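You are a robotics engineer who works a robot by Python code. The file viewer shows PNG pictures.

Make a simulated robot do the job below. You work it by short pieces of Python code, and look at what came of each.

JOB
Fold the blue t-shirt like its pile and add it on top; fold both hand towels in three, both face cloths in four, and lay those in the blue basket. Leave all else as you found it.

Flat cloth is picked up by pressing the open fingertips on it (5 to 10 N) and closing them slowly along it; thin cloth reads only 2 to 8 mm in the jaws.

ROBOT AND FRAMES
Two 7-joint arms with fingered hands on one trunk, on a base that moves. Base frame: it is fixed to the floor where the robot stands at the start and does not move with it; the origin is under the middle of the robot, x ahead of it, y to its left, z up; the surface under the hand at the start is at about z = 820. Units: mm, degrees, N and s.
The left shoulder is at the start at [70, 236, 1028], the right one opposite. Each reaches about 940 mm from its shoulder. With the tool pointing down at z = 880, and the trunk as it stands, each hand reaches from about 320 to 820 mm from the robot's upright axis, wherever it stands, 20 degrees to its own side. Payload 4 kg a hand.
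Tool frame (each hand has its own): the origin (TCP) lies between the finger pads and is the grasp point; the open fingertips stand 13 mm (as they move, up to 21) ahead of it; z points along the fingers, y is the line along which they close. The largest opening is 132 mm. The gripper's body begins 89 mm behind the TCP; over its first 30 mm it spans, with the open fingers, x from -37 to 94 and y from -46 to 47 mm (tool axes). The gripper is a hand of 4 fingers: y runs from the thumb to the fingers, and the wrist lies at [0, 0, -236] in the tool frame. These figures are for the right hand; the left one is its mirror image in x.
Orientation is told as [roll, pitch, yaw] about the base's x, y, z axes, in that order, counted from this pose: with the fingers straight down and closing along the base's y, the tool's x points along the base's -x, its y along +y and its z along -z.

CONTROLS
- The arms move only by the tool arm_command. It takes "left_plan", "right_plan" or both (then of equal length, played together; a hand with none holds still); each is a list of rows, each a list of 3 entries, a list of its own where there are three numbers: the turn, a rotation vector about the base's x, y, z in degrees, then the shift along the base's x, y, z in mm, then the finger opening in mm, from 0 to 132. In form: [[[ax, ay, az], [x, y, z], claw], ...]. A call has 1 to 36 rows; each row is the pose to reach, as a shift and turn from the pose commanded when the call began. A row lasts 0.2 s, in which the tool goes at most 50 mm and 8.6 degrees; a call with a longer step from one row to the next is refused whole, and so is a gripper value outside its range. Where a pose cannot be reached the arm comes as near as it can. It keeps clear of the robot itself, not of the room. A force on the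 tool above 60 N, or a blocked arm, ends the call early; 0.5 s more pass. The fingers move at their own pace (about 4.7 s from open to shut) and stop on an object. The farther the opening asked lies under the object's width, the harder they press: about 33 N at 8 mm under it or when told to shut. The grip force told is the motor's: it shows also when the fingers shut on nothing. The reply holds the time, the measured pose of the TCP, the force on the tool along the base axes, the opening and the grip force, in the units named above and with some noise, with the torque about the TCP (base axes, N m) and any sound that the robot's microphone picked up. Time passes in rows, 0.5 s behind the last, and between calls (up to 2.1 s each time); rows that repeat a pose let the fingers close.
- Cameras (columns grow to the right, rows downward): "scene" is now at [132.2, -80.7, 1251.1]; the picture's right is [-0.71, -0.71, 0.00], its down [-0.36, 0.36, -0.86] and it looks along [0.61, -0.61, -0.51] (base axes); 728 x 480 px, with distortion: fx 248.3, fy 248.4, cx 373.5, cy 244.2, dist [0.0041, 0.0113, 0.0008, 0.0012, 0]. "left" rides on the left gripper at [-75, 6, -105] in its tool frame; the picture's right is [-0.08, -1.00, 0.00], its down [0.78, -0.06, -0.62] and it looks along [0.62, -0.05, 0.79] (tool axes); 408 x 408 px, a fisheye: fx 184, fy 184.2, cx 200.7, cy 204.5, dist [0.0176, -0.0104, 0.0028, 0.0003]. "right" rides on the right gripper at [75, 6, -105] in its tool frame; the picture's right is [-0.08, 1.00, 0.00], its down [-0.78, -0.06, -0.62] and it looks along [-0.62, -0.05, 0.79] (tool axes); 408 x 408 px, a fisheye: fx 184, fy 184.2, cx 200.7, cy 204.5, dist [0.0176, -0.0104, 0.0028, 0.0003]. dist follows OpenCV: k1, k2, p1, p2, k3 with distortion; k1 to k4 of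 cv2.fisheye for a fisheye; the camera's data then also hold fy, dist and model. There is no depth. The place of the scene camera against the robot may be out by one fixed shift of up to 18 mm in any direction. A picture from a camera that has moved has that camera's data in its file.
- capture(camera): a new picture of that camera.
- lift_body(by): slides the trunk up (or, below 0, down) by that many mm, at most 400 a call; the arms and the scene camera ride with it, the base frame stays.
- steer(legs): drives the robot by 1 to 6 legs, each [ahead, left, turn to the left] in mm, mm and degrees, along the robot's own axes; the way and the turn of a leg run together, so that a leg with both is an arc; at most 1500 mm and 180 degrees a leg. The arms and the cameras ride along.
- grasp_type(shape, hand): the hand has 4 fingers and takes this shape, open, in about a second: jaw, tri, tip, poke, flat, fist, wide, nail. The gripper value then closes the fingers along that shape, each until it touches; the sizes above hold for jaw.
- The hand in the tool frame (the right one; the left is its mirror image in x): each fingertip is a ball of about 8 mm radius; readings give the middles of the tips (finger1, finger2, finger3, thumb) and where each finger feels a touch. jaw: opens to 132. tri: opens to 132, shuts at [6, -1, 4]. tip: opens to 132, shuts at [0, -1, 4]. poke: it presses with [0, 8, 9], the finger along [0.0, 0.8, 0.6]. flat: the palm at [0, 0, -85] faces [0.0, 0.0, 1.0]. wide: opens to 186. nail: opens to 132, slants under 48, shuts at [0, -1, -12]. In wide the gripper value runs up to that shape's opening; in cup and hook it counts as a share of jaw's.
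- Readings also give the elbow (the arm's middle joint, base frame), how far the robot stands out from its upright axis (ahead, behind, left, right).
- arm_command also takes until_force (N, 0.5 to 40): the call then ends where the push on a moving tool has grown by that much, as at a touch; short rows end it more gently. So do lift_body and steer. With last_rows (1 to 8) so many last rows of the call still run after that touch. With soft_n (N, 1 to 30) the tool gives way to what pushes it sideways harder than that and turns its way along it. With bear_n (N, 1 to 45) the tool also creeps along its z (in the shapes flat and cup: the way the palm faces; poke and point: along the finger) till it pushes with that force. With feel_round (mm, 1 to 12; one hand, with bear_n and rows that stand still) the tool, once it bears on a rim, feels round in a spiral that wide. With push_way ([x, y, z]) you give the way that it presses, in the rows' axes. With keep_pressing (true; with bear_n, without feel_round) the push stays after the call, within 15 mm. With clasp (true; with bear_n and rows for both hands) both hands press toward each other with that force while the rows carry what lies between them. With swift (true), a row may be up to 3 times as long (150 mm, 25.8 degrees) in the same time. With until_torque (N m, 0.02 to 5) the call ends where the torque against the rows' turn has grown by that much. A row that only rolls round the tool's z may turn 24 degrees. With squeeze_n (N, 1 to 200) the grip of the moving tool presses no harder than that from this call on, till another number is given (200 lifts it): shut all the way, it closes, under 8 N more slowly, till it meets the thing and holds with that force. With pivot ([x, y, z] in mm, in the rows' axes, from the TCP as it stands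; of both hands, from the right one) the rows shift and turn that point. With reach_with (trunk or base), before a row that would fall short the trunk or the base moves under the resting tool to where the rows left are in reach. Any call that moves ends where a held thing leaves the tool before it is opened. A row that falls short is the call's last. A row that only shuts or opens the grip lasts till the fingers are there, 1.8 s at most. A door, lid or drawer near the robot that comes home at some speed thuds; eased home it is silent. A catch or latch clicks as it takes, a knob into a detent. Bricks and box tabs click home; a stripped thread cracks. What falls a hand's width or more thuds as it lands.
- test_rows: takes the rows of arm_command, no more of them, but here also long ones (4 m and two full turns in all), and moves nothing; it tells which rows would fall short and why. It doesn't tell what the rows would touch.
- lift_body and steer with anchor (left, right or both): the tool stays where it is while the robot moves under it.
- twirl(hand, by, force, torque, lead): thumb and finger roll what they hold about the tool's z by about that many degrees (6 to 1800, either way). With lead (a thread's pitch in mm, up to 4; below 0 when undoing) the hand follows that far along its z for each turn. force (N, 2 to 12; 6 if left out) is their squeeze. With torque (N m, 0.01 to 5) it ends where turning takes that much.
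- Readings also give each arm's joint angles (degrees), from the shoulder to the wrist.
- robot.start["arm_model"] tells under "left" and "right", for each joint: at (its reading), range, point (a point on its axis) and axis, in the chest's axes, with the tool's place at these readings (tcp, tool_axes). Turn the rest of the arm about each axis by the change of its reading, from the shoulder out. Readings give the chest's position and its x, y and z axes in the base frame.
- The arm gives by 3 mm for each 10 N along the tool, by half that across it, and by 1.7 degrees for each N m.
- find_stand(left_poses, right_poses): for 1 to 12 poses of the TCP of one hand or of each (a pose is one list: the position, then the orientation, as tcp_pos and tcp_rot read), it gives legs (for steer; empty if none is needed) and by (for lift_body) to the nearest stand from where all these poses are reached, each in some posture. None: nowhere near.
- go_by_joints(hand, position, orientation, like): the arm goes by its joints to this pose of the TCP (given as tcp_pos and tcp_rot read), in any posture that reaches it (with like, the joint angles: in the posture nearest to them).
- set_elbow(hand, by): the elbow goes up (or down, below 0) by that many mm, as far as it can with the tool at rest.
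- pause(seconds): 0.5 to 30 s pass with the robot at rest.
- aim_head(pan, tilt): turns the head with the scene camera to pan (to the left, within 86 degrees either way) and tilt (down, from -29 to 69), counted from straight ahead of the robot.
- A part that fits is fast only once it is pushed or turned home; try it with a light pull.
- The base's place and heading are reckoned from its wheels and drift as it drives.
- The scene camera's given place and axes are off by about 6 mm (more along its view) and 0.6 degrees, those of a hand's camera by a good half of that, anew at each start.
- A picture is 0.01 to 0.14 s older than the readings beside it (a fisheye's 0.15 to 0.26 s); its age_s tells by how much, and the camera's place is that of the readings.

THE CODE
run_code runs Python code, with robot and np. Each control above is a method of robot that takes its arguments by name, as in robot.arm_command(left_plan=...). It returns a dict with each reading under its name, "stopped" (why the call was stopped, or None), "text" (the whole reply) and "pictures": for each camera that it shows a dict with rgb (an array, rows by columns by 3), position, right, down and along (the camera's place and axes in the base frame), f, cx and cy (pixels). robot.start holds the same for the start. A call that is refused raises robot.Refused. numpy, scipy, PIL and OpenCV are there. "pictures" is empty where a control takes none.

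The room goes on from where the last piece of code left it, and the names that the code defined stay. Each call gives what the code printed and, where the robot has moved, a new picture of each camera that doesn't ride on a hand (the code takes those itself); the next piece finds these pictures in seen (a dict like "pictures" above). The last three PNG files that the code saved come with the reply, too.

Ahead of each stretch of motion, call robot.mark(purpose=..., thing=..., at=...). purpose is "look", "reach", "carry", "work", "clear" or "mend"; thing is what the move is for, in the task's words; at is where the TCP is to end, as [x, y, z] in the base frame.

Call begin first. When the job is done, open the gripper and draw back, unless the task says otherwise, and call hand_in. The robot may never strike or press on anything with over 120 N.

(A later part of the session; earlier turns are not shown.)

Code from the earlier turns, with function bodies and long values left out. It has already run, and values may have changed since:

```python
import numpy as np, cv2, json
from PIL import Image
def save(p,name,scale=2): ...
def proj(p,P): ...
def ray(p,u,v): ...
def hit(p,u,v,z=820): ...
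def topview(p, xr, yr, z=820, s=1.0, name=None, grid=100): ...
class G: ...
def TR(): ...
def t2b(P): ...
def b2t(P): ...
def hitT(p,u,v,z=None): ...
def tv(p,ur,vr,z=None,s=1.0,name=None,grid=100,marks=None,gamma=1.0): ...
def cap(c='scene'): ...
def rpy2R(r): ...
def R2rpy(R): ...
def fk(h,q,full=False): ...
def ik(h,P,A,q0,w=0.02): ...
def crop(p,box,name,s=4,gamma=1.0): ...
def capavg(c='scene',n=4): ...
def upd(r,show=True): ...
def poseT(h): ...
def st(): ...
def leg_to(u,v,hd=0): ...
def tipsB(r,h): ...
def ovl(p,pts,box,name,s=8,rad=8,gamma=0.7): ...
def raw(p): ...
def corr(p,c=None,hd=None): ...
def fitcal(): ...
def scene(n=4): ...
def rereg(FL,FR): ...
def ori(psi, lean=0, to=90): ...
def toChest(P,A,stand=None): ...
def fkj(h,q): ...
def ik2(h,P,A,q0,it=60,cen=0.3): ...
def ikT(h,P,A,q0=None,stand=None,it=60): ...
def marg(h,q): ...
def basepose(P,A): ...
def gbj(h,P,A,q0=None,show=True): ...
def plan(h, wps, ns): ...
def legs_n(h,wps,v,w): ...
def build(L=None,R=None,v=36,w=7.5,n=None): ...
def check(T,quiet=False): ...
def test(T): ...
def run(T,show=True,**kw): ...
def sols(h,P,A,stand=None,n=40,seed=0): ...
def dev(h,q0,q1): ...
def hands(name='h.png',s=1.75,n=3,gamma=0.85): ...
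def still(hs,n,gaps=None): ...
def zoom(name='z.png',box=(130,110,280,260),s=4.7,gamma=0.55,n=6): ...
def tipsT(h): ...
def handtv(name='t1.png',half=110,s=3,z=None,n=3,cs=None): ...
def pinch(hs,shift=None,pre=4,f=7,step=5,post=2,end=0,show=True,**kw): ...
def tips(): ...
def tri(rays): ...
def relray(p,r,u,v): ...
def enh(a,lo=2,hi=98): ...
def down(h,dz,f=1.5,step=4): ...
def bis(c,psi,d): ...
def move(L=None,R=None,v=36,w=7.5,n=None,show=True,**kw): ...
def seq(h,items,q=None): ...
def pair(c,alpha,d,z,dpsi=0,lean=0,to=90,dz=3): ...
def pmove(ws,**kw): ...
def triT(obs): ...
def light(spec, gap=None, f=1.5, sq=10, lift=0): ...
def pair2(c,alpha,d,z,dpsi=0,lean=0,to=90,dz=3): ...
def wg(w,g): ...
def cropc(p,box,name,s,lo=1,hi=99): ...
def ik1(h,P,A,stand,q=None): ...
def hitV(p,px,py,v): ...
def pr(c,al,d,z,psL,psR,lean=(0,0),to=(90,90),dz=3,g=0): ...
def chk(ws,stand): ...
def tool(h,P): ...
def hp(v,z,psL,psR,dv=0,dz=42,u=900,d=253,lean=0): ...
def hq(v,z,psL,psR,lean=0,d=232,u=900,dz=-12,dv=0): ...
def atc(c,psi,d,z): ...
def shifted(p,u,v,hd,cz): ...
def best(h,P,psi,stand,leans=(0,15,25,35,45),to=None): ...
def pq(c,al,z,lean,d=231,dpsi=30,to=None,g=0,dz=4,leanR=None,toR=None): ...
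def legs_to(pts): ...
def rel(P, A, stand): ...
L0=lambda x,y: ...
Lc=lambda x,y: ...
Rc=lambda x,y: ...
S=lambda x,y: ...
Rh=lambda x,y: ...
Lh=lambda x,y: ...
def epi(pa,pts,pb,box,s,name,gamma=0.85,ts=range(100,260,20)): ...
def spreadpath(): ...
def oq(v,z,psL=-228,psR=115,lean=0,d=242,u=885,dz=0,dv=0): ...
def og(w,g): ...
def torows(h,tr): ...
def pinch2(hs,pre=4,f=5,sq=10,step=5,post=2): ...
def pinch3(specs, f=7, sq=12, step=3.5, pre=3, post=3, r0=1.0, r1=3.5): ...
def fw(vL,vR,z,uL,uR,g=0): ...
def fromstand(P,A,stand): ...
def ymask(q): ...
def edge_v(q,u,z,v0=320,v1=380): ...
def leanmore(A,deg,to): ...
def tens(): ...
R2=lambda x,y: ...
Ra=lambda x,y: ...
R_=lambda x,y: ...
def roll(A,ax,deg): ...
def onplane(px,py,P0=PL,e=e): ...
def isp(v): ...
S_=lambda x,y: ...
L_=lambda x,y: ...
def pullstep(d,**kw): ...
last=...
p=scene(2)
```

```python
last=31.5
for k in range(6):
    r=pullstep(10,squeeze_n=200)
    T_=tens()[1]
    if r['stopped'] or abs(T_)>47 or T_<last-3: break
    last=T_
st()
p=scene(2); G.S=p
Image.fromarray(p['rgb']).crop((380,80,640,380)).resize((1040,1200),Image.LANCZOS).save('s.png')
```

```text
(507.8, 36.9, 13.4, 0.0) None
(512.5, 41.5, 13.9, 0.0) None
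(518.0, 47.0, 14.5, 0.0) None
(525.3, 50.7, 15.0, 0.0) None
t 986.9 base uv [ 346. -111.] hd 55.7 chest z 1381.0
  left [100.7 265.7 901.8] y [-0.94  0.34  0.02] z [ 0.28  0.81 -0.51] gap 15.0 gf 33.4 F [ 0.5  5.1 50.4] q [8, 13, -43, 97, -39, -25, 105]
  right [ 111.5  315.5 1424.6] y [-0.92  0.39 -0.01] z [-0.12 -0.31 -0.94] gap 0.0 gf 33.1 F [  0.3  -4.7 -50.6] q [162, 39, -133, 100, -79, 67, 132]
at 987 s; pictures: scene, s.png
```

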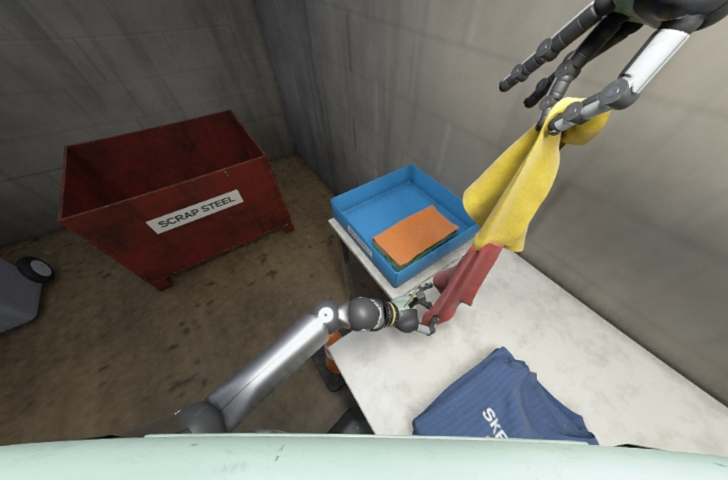

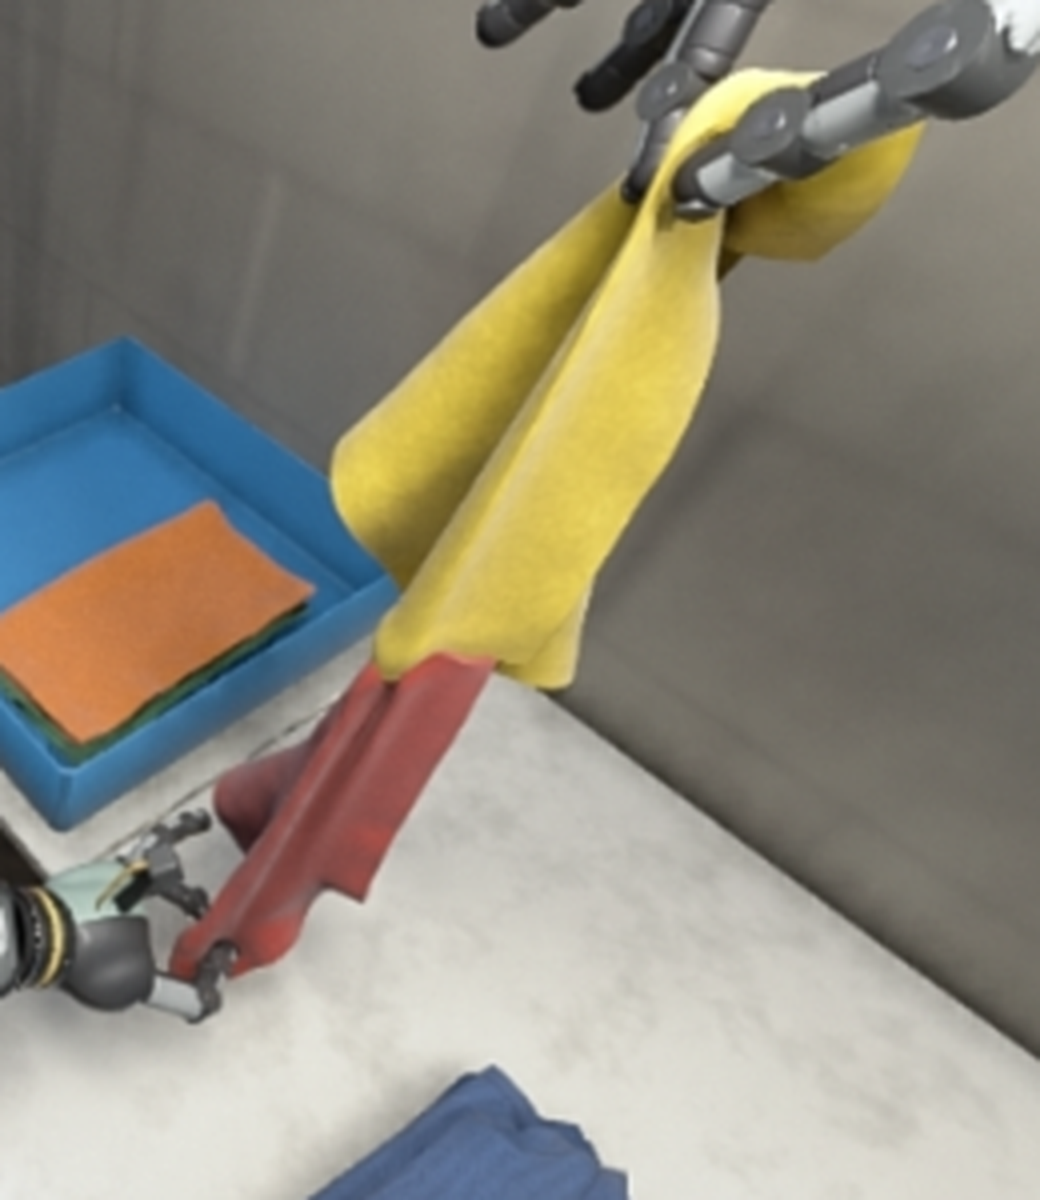

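```python
PL,AL_=poseT('left'); PR,AR_=poseT('right')
robot.mark(purpose='mend',thing='snagged face cloths',at=t2b((110,309,1365)).tolist())
r=move(L=[((104,266,950),ori(160,57,70),0)],R=[((110,309,1365),ori(157,20,247),0)],v=14,squeeze_n=22)
print(tens())
p=scene(3); G.S=p
Image.fromarray(p['rgb']).crop((380,100,640,380)).resize((1040,1120),Image.LANCZOS).save('s.png')
hands()
```

```text
t 988.7 base uv [ 346. -111.] hd 55.7 chest z 1381.0
  left [105.4 257.9 922.6] y [-0.94  0.34 -0.01] z [ 0.28  0.77 -0.58] gap 11.9 gf 21.9 F [0.1 0.6 0.7] q [9, 12, -42, 102, -46, -33, 113]
  right [ 109.9  311.1 1381.3] y [-0.92  0.39  0.01] z [-0.15 -0.32 -0.94] gap 0.0 gf 21.9 F [ 1.   0.1 -1.4] q [158, 47, -128, 109, -74, 59, 141]
(461.8, 0.8, 11.9, 0.0)
at 990 s; pictures: scene, s.png, h.png
```

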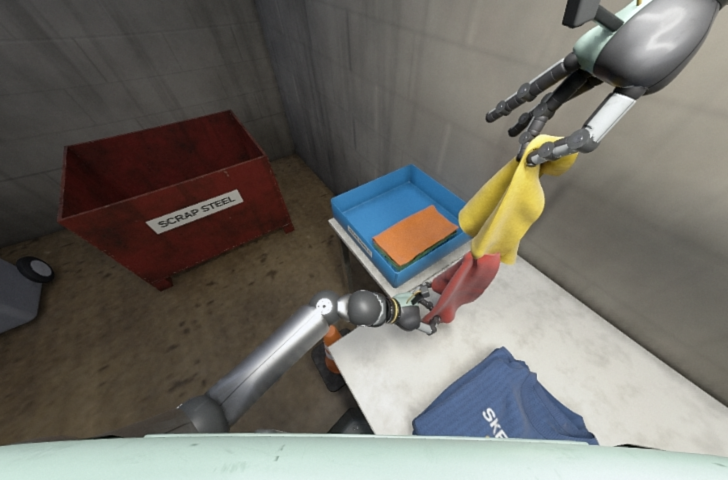

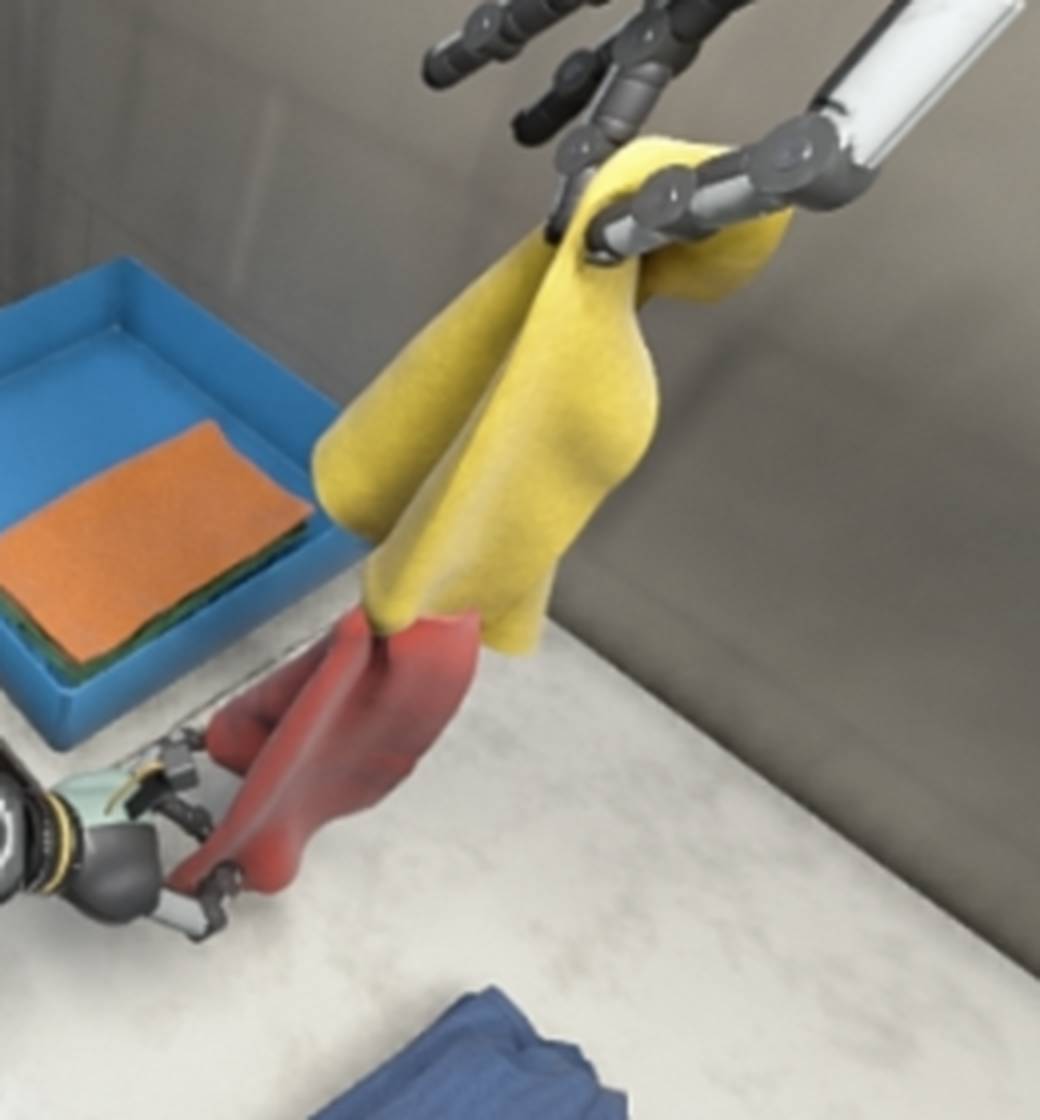

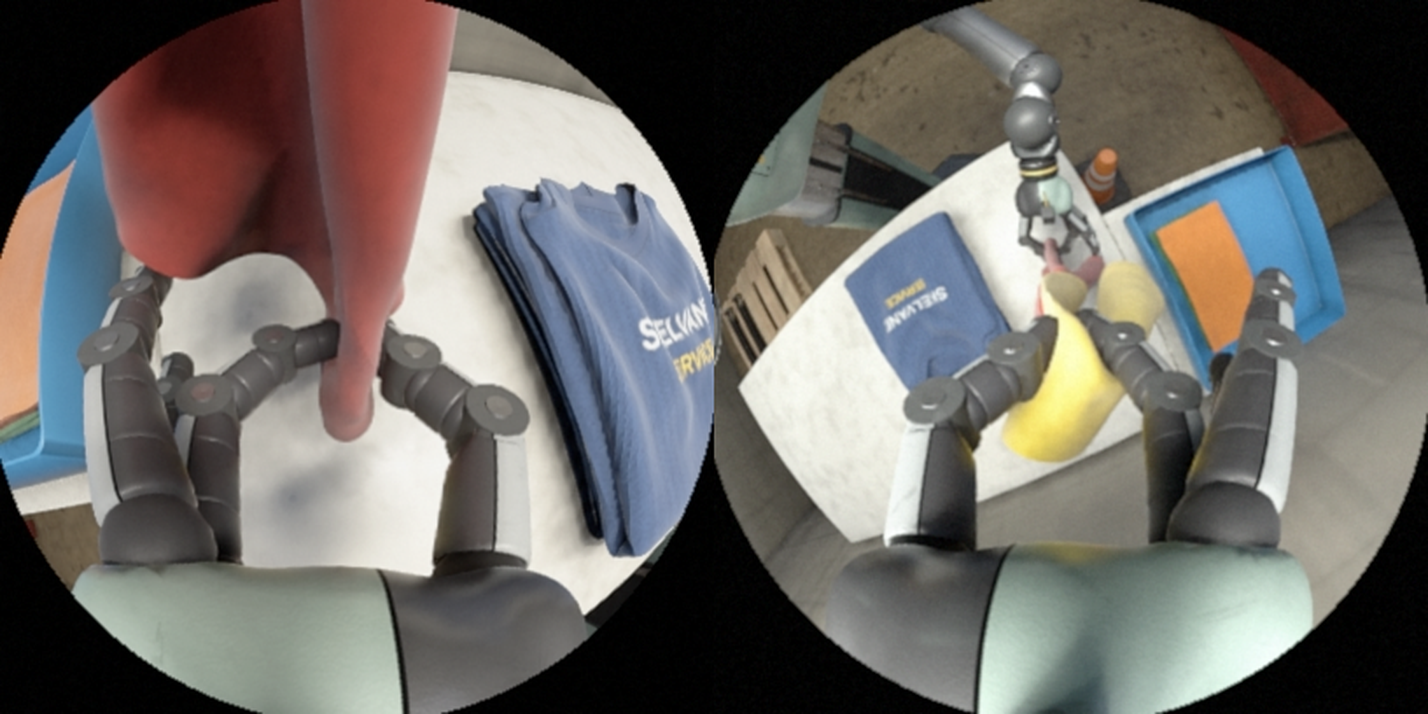

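```python
robot.mark(purpose='carry',thing='face cloths',at=t2b((1020,312,1430)).tolist())
r=move(L=[((106,262,1000),ori(160,57,70),0)],R=[((110,311,1432),ori(157,20,247),0)],v=25,squeeze_n=22)
p=scene(2)
crop(p,(300,60,700,400),'s.png',2.5)
print(legs_to([(530,-165,18),(805,-130,0)]))
```

```text
t 991.5 base uv [ 346. -111.] hd 55.7 chest z 1379.5
  left [ 106.6  261.9 1000.5] y [-0.94  0.34 -0.  ] z [ 0.29  0.78 -0.55] gap 11.4 gf 21.8 F [0.  0.4 0.2] q [13, 11, -40, 111, -55, -38, 126]
  right [ 110.2  310.8 1431.7] y [-0.92  0.39 -0.  ] z [-0.13 -0.31 -0.94] gap 0.0 gf 22.4 F [ 0.7  0.1 -0.4] q [163, 39, -132, 100, -80, 68, 132]
[[-156.4, -116.5, -37.71], [-8.5, -278.2, -18.0]]
at 992 s; pictures: scene, s.png
```

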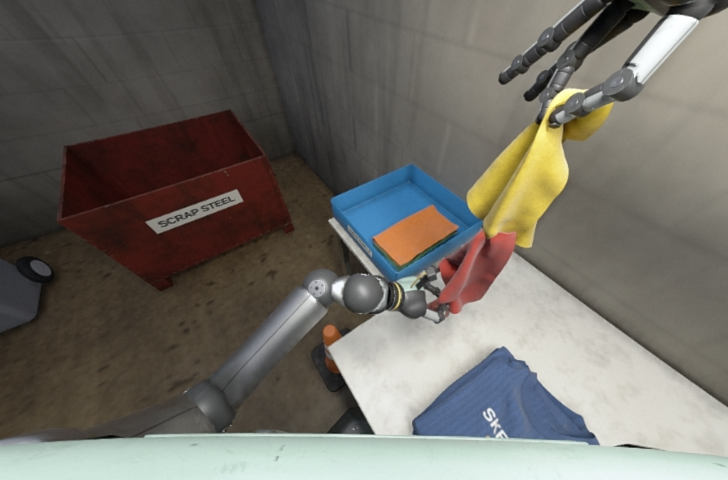

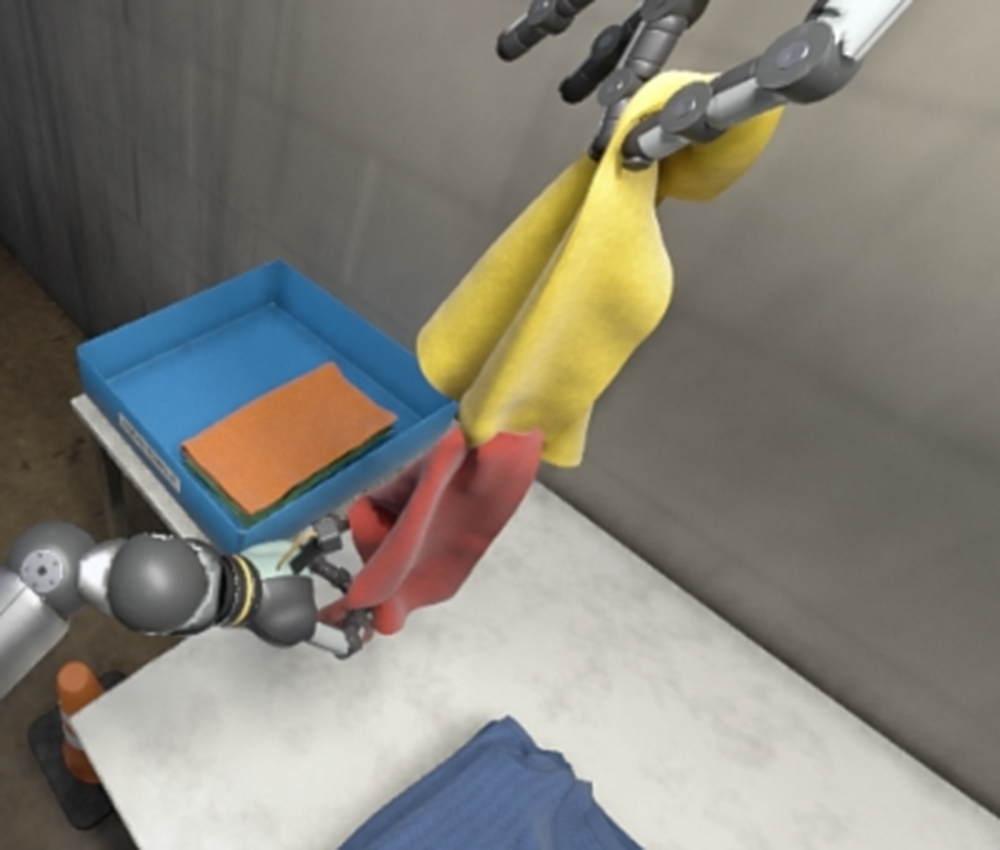

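```python
r=upd(robot.steer(legs=legs_to([(530,-165,18),(805,-130,0)])),True)
p=scene(3); G.S=p
crop(p,(300,40,700,400),'s.png',2.8)
hands()
```

```text
t 998.2 base uv [ 805. -126.] hd 0.6 chest z 1379.9
  left [ 973.9  281.5 1000.2] y [-0.25  0.97 -0.  ] z [ 0.81  0.21 -0.55] gap 11.0 gf 22.3 F [0.5 0.5 0.2] q [13, 11, -40, 111, -55, -38, 126]
  right [1016.5  306.5 1431.3] y [-0.21  0.98  0.  ] z [-0.33 -0.07 -0.94] gap 0.0 gf 22.2 F [ 0.4 -0.5 -0.5] q [162, 39, -132, 100, -79, 67, 132]
at 999 s; pictures: scene, s.png, h.png
```

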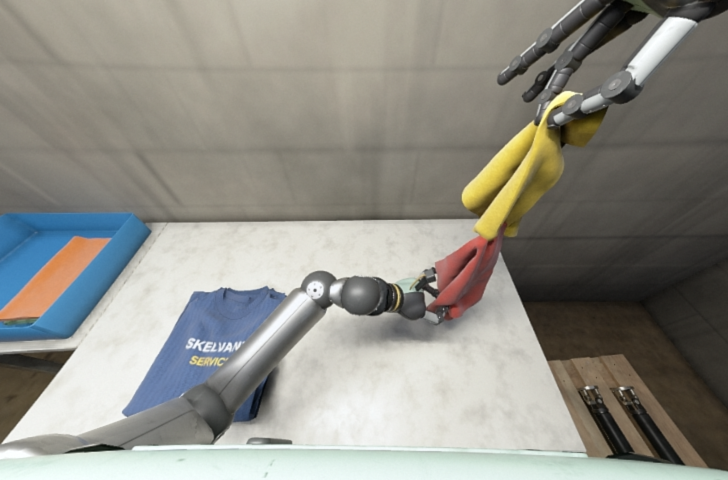

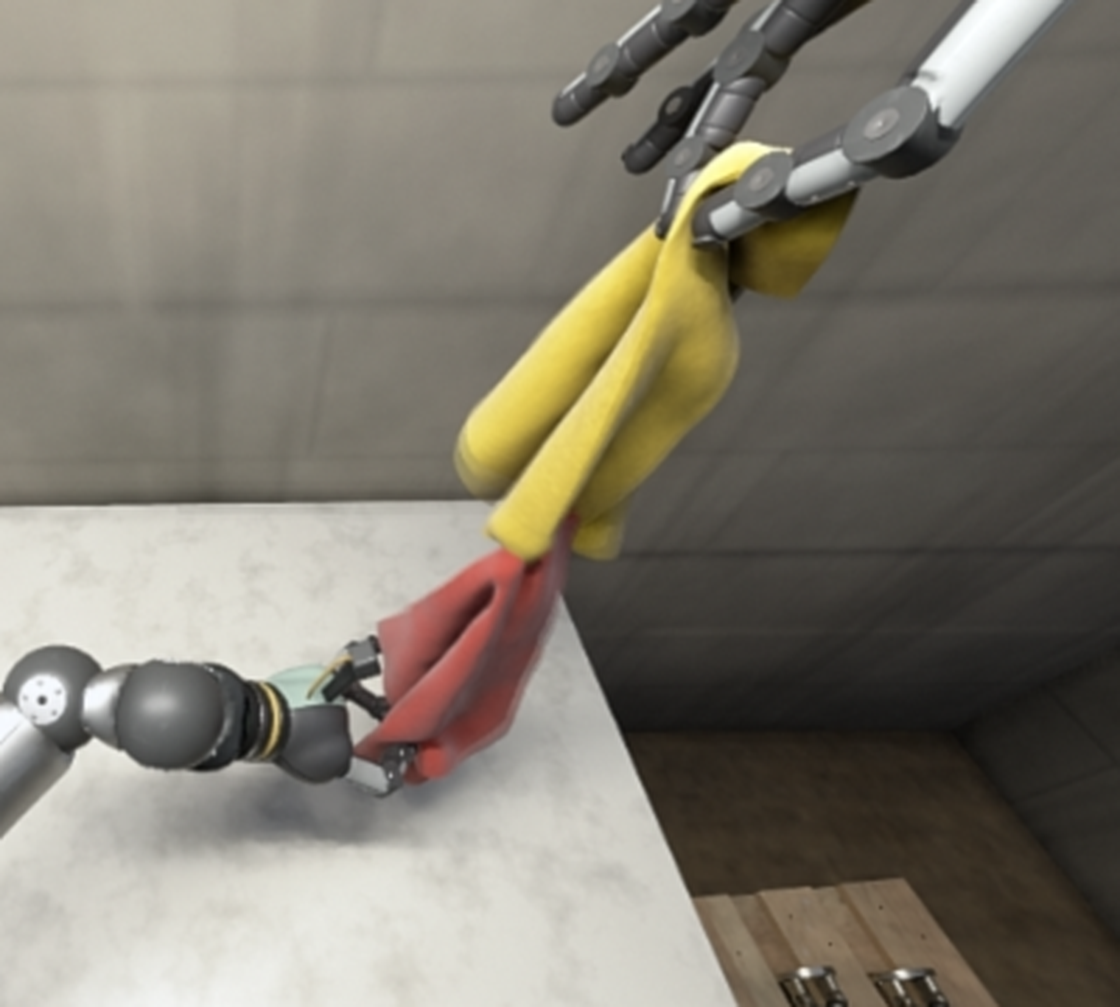

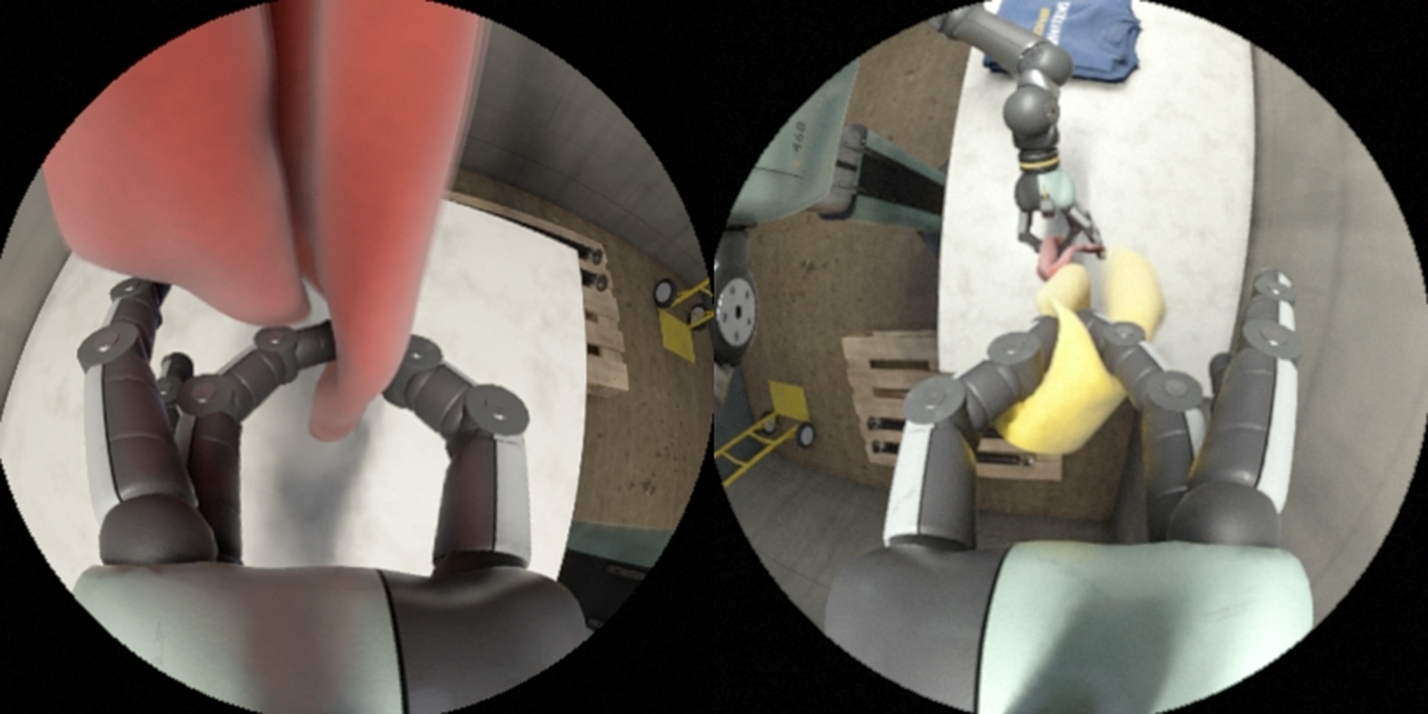

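```python
PL,AL_=poseT('left'); PR,AR_=poseT('right')
SW=(805,-126,0.6,1380)
seq('left',[(SW,(900,262,1045),AL_),(SW,(830,262,1120),ori(104,70,14)),(SW,(820,280,1200),ori(104,80,14))])
seq('right',[(SW,(1000,330,1365),AR_)])
```

```text
left (805, -126, 0.6, 1380) (900, 262, 1045) err 0 0 m 18 [21, 29, -45, 126, -56, -30, 145]
   left (805, -126, 0.6, 1380) (830, 262, 1120) err 0 0 m 9 [14, 45, -33, 135, -46, -9, 144]
   left (805, -126, 0.6, 1380) (820, 280, 1200) err 0 0 m 7 [15, 46, -25, 137, -42, -1, 149]
   right (805, -126, 0.6, 1380) (1000, 330, 1365) err 0 0 m 12 [152, 44, -126, 105, -72, 57, 141]
at 999 s; pictures: none, as the robot has not moved
```

```python
robot.mark(purpose='reach',thing='yellow face cloth corner',at=t2b((870,335,1180)).tolist())
r=move(L=[(PL,AL_,24),(PL-AL_[:,2]*35,AL_,40),((895,285,1060),ori(106,60,16),40),((870,335,1180),ori(110,78,20),30)],
       R=[(PR,AR_,0),(PR,AR_,0),((1025,340,1400),AR_,0),((1040,375,1372),AR_,0)],v=26,n=[3,3,4,6])
p=scene(3); G.S=p
crop(p,(340,60,700,380),'s.png',3.2)
hands()
```

```text
t 1004.7 base uv [ 805. -126.] hd 0.6 chest z 1379.6
  left [ 868.   334.7 1180.2] y [-0.34  0.94  0.  ] z [ 0.92  0.33 -0.21] gap 31.0 gf 0.1 F [0.4 0.4 0. ] q [14, 22, -19, 128, -59, -16, 142]
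  right [1038.   375.5 1372.1] y [-0.21  0.98  0.  ] z [-0.33 -0.07 -0.94] gap 0.0 gf 22.1 F [ 0.2 -0.6 -0.6] q [152, 38, -135, 93, -75, 62, 127]
at 1006 s; pictures: scene, s.png, h.png
```

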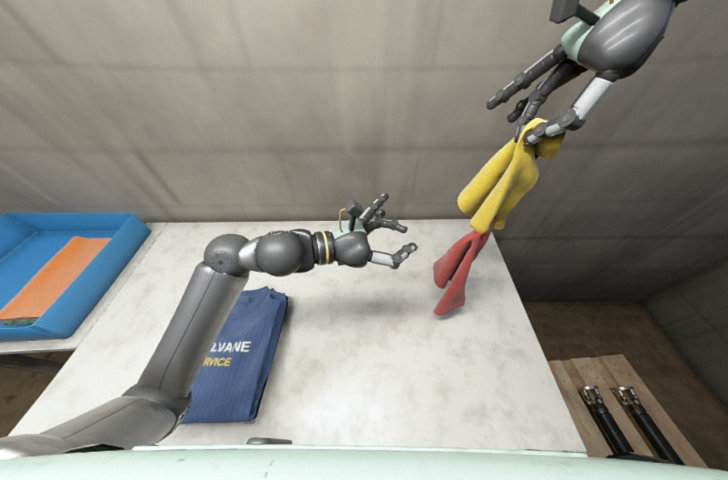

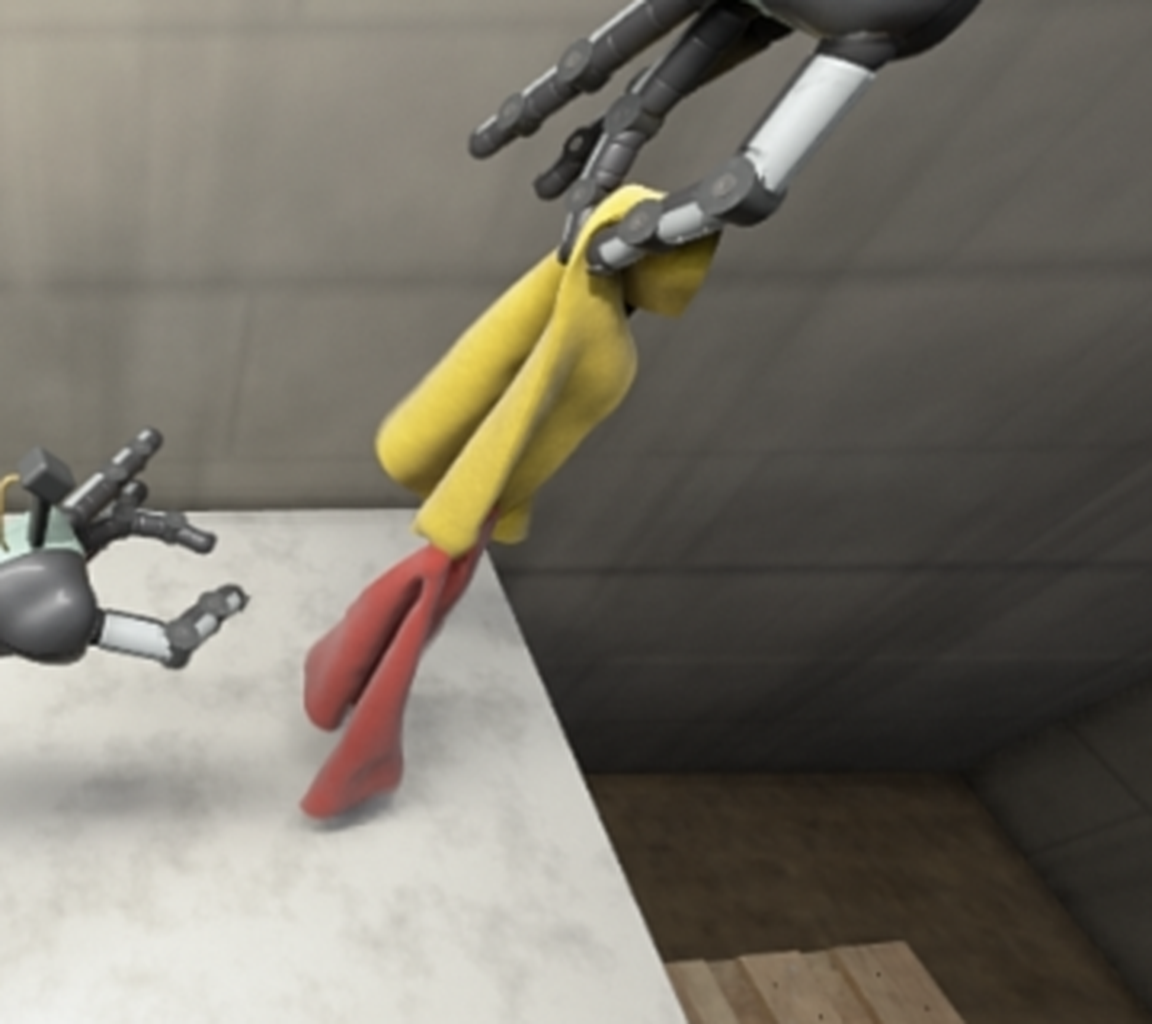

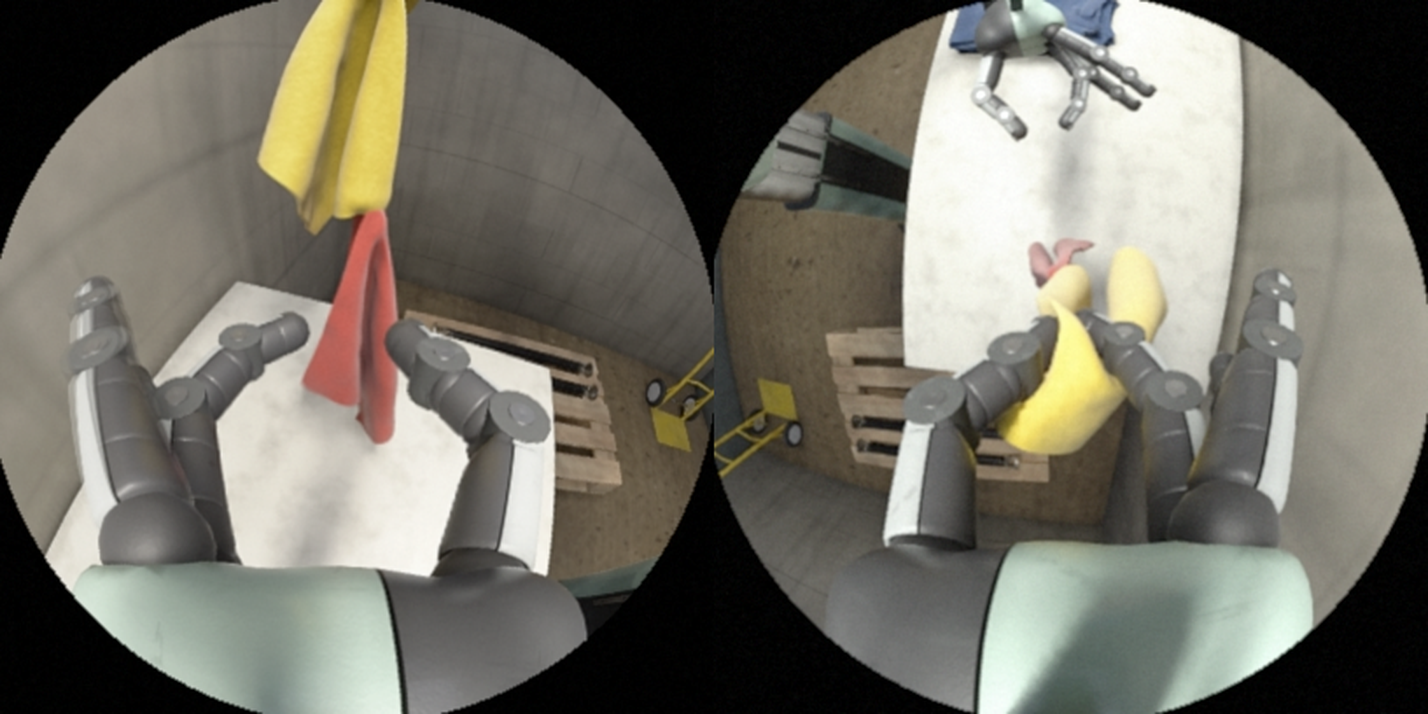

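```python
G.S=scene(6); G.L=capavg('left',6); G.R=capavg('right',6)
crop(G.L,(130,0,260,150),'a.png',7,0.9)
crop(G.S,(445,105,580,255),'b.png',7,0.9)
crop(G.R,(140,120,280,280),'c.png',6,1.3)
```

```text
at 1007 s; pictures: a.png, b.png, c.png
```

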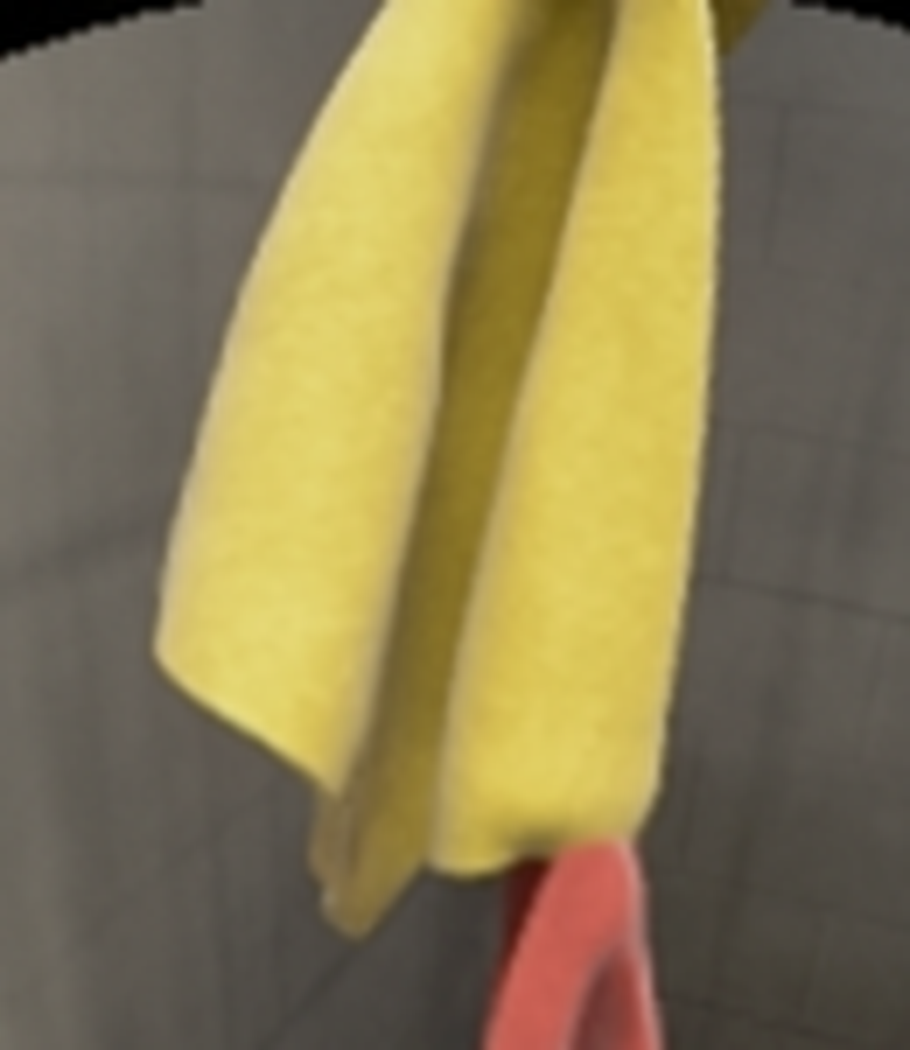

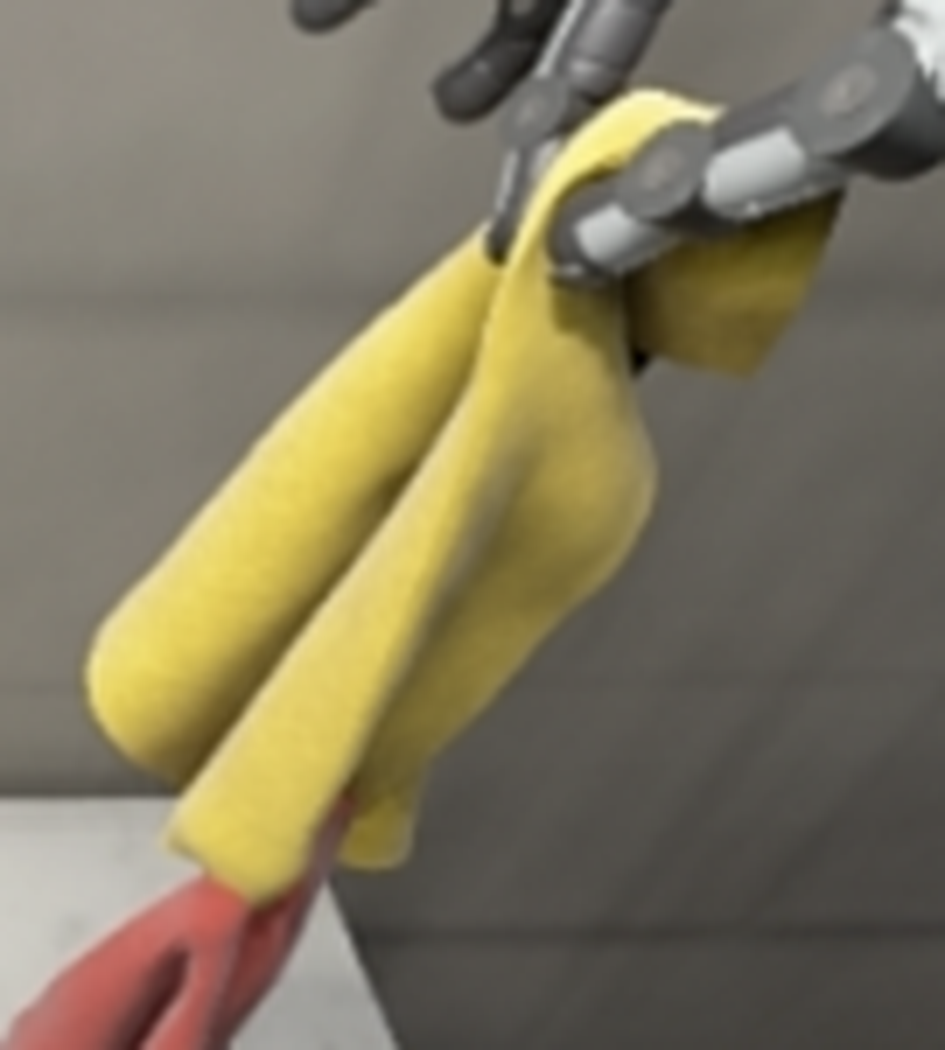

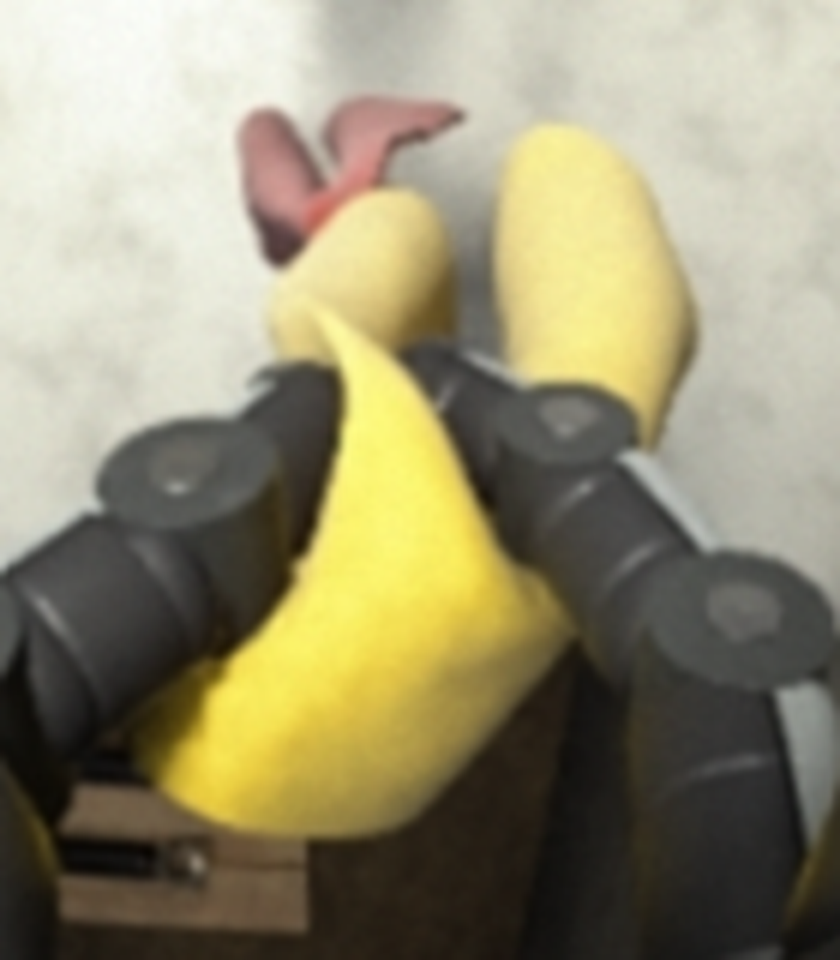

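```python
PR,AR_=poseT('right')
for nm,a,b in [('bottom',(180,133.6),(500,228.6)),('knot',(211.4,120),(478.6,232)),('lobe',(152.9,93.6),(457.9,202)),('frontlobe',(192,123),(469,225))]:
    P,e=triT([(G.L,*a),(G.S,*b)]); print(nm,P,np.round(e,1),'dist from pinch',round(np.linalg.norm(P-PR)))
for v in (360,380,400,420): print(v,hitV(G.S,552,158.5,v),hitV(G.S,565,132,v))
print(robot.start['arm_model']['right'])
```

```text
bottom [1165.  490. 1044.] [4.3 4.3] dist from pinch 370
knot [1038.  377. 1157.] [4.2 4.2] dist from pinch 215
lobe [ 992.  439. 1198.] [12. 12.] dist from pinch 191
frontlobe [1025.  403. 1151.] [4.1 4.1] dist from pinch 223
360 [1083.  360. 1343.] [1077.  360. 1385.]
380 [1099.  380. 1331.] [1093.  380. 1375.]
400 [1115.  400. 1318.] [1108.  400. 1364.]
420 [1131.  420. 1305.] [1124.  420. 1354.]
{'at': [-21.77, 146.37, 19.7, 81.91, -84.25, 52.08, 15.86], 'range': [[-66.0, 170.0], [-23.0, 147.0], [-147.0, 147.0], [2.0, 144.0], [-84.0, 84.0], [-115.0, 115.0], [-172.0, 172.0]], 'point': [[66.8, -160.6, 0.7], [66.8, -233.9, 0.9], [98.8, -291.5, 81.6], [202.9, -417.1, 264.6], [482.2, -379.5, 272.0], [499.4, -439.2, 224.0], [499.4, -439.5, 169.0]], 'axis': [[0.0, -1.0, 0.0016], [-0.9298, 0.0006, 0.368], [0.3064, -0.5527, 0.775], [-0.1215, 0.7848, 0.6077], [0.1704, -0.5866, 0.7917], [0.9608, 0.2774, -0.0013], [0.0001, -0.0048, -1.0]], 'slides': [False, False, False, False, False, False, False], 'tcp': [499.4, -440.4, -12.3], 'tool_axes': [[-1.0, -0.0043, 0.0], [-0.0043, 1.0, -0.0048], [0.0001, -0.0048, -1.0]]}
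at 1007 s; pictures: none, as the robot has not moved
```

```python
for psi in (102,130,160,190,220,250):
    seq('right',[(SW,(1040,375,1372),ori(psi,20,192))])
print([l for l in G.r['text'].split('\n') if 'allow' in l])
q=np.array(G.r['right_joint angles'])
seq('right',[(SW,(1040,375,1372),ori(psi,20,192)) for psi in (70,40,10,-20,-50,-80,-110,-140)])
```

```text
right (805, -126, 0.6, 1380) (1040, 375, 1372) err 0 0 m 9 [152, 38, -136, 92, -75, 61, 126]
   right (805, -126, 0.6, 1380) (1040, 375, 1372) err 0 0 m 9 [152, 38, -136, 92, -75, 62, 98]
   right (805, -126, 0.6, 1380) (1040, 375, 1372) err 0 0 m 9 [152, 38, -136, 92, -75, 62, 68]
   right (805, -126, 0.6, 1380) (1040, 375, 1372) err 0 0 m 9 [152, 38, -136, 92, -75, 62, 38]
   right (805, -126, 0.6, 1380) (1040, 375, 1372) err 0 0 m 9 [152, 38, -136, 92, -75, 62, 8]
   right (805, -126, 0.6, 1380) (1040, 375, 1372) err 0 0 m 9 [152, 38, -136, 92, -75, 62, -22]
["left joints allow a turn about the tool's z of: [320.0, -30.0]", "right joints allow a turn about the tool's z of: [50.0, -300.0]"]
   right (805, -126, 0.6, 1380) (1040, 375, 1372) err 0 0 m 7 [151, 39, -134, 92, -77, 61, 157]
   right (805, -126, 0.6, 1380) (1040, 375, 1372) err 37 10 m 1 [145, 37, -129, 82, -83, 60, 171]
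   right (805, -126, 0.6, 1380) (1040, 375, 1372) err 116 38 m 1 [151, 20, -138, 75, -83, 83, 171]
   right (805, -126, 0.6, 1380) (1040, 375, 1372) err 166 64 m 1 [154, 11, -146, 73, -83, 98, 171]
   right (805, -126, 0.6, 1380) (1040, 375, 1372) err 117 92 m 1 [144, 22, -141, 67, -83, 95, 171]
   right (805, -126, 0.6, 1380) (1040, 375, 1372) err 188 121 m 1 [148, 17, -146, 59, -83, 106, 171]
   right (805, -126, 0.6, 1380) (1040, 375, 1372) err 158 152 m 1 [144, 33, -131, 58, -83, 83, 171]
   right (805, -126, 0.6, 1380) (1040, 375, 1372) err 0 0 m 9 [152, 38, -136, 92, -75, 62, 8]
at 1007 s; pictures: none, as the robot has not moved
```

```python
robot.mark(purpose='reach',thing='yellow face cloth corner',at=t2b((1040,375,1372)).tolist())
r=move(R=[((1040,375,1368),ori(212,18,192),0)],w=6.5)
robot.pause(seconds=0.8)
G.S=scene(5); G.L=capavg('left',5); G.R=capavg('right',5)
crop(G.L,(110,0,310,200),'a.png',5,0.9)
crop(G.S,(420,90,600,270),'b.png',6,0.9)
crop(G.R,(100,80,320,300),'c.png',4,1.3)
```

```text
t 1010.8 base uv [ 805. -126.] hd 0.6 chest z 1379.1
  left [ 868.2  334.6 1180.5] y [-0.34  0.94  0.  ] z [ 0.92  0.33 -0.21] gap 31.0 gf 0.1 F [0.6 0.1 0.2] q [14, 22, -19, 128, -59, -16, 142]
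  right [1039.9  374.4 1367.4] y [-0.8  -0.52  0.29] z [-0.3  -0.06 -0.95] gap 0.0 gf 21.9 F [ 0.3 -0.4 -0.5] q [153, 37, -137, 94, -73, 61, 18]
at 1012 s; pictures: scene, a.png, b.png, c.png
```

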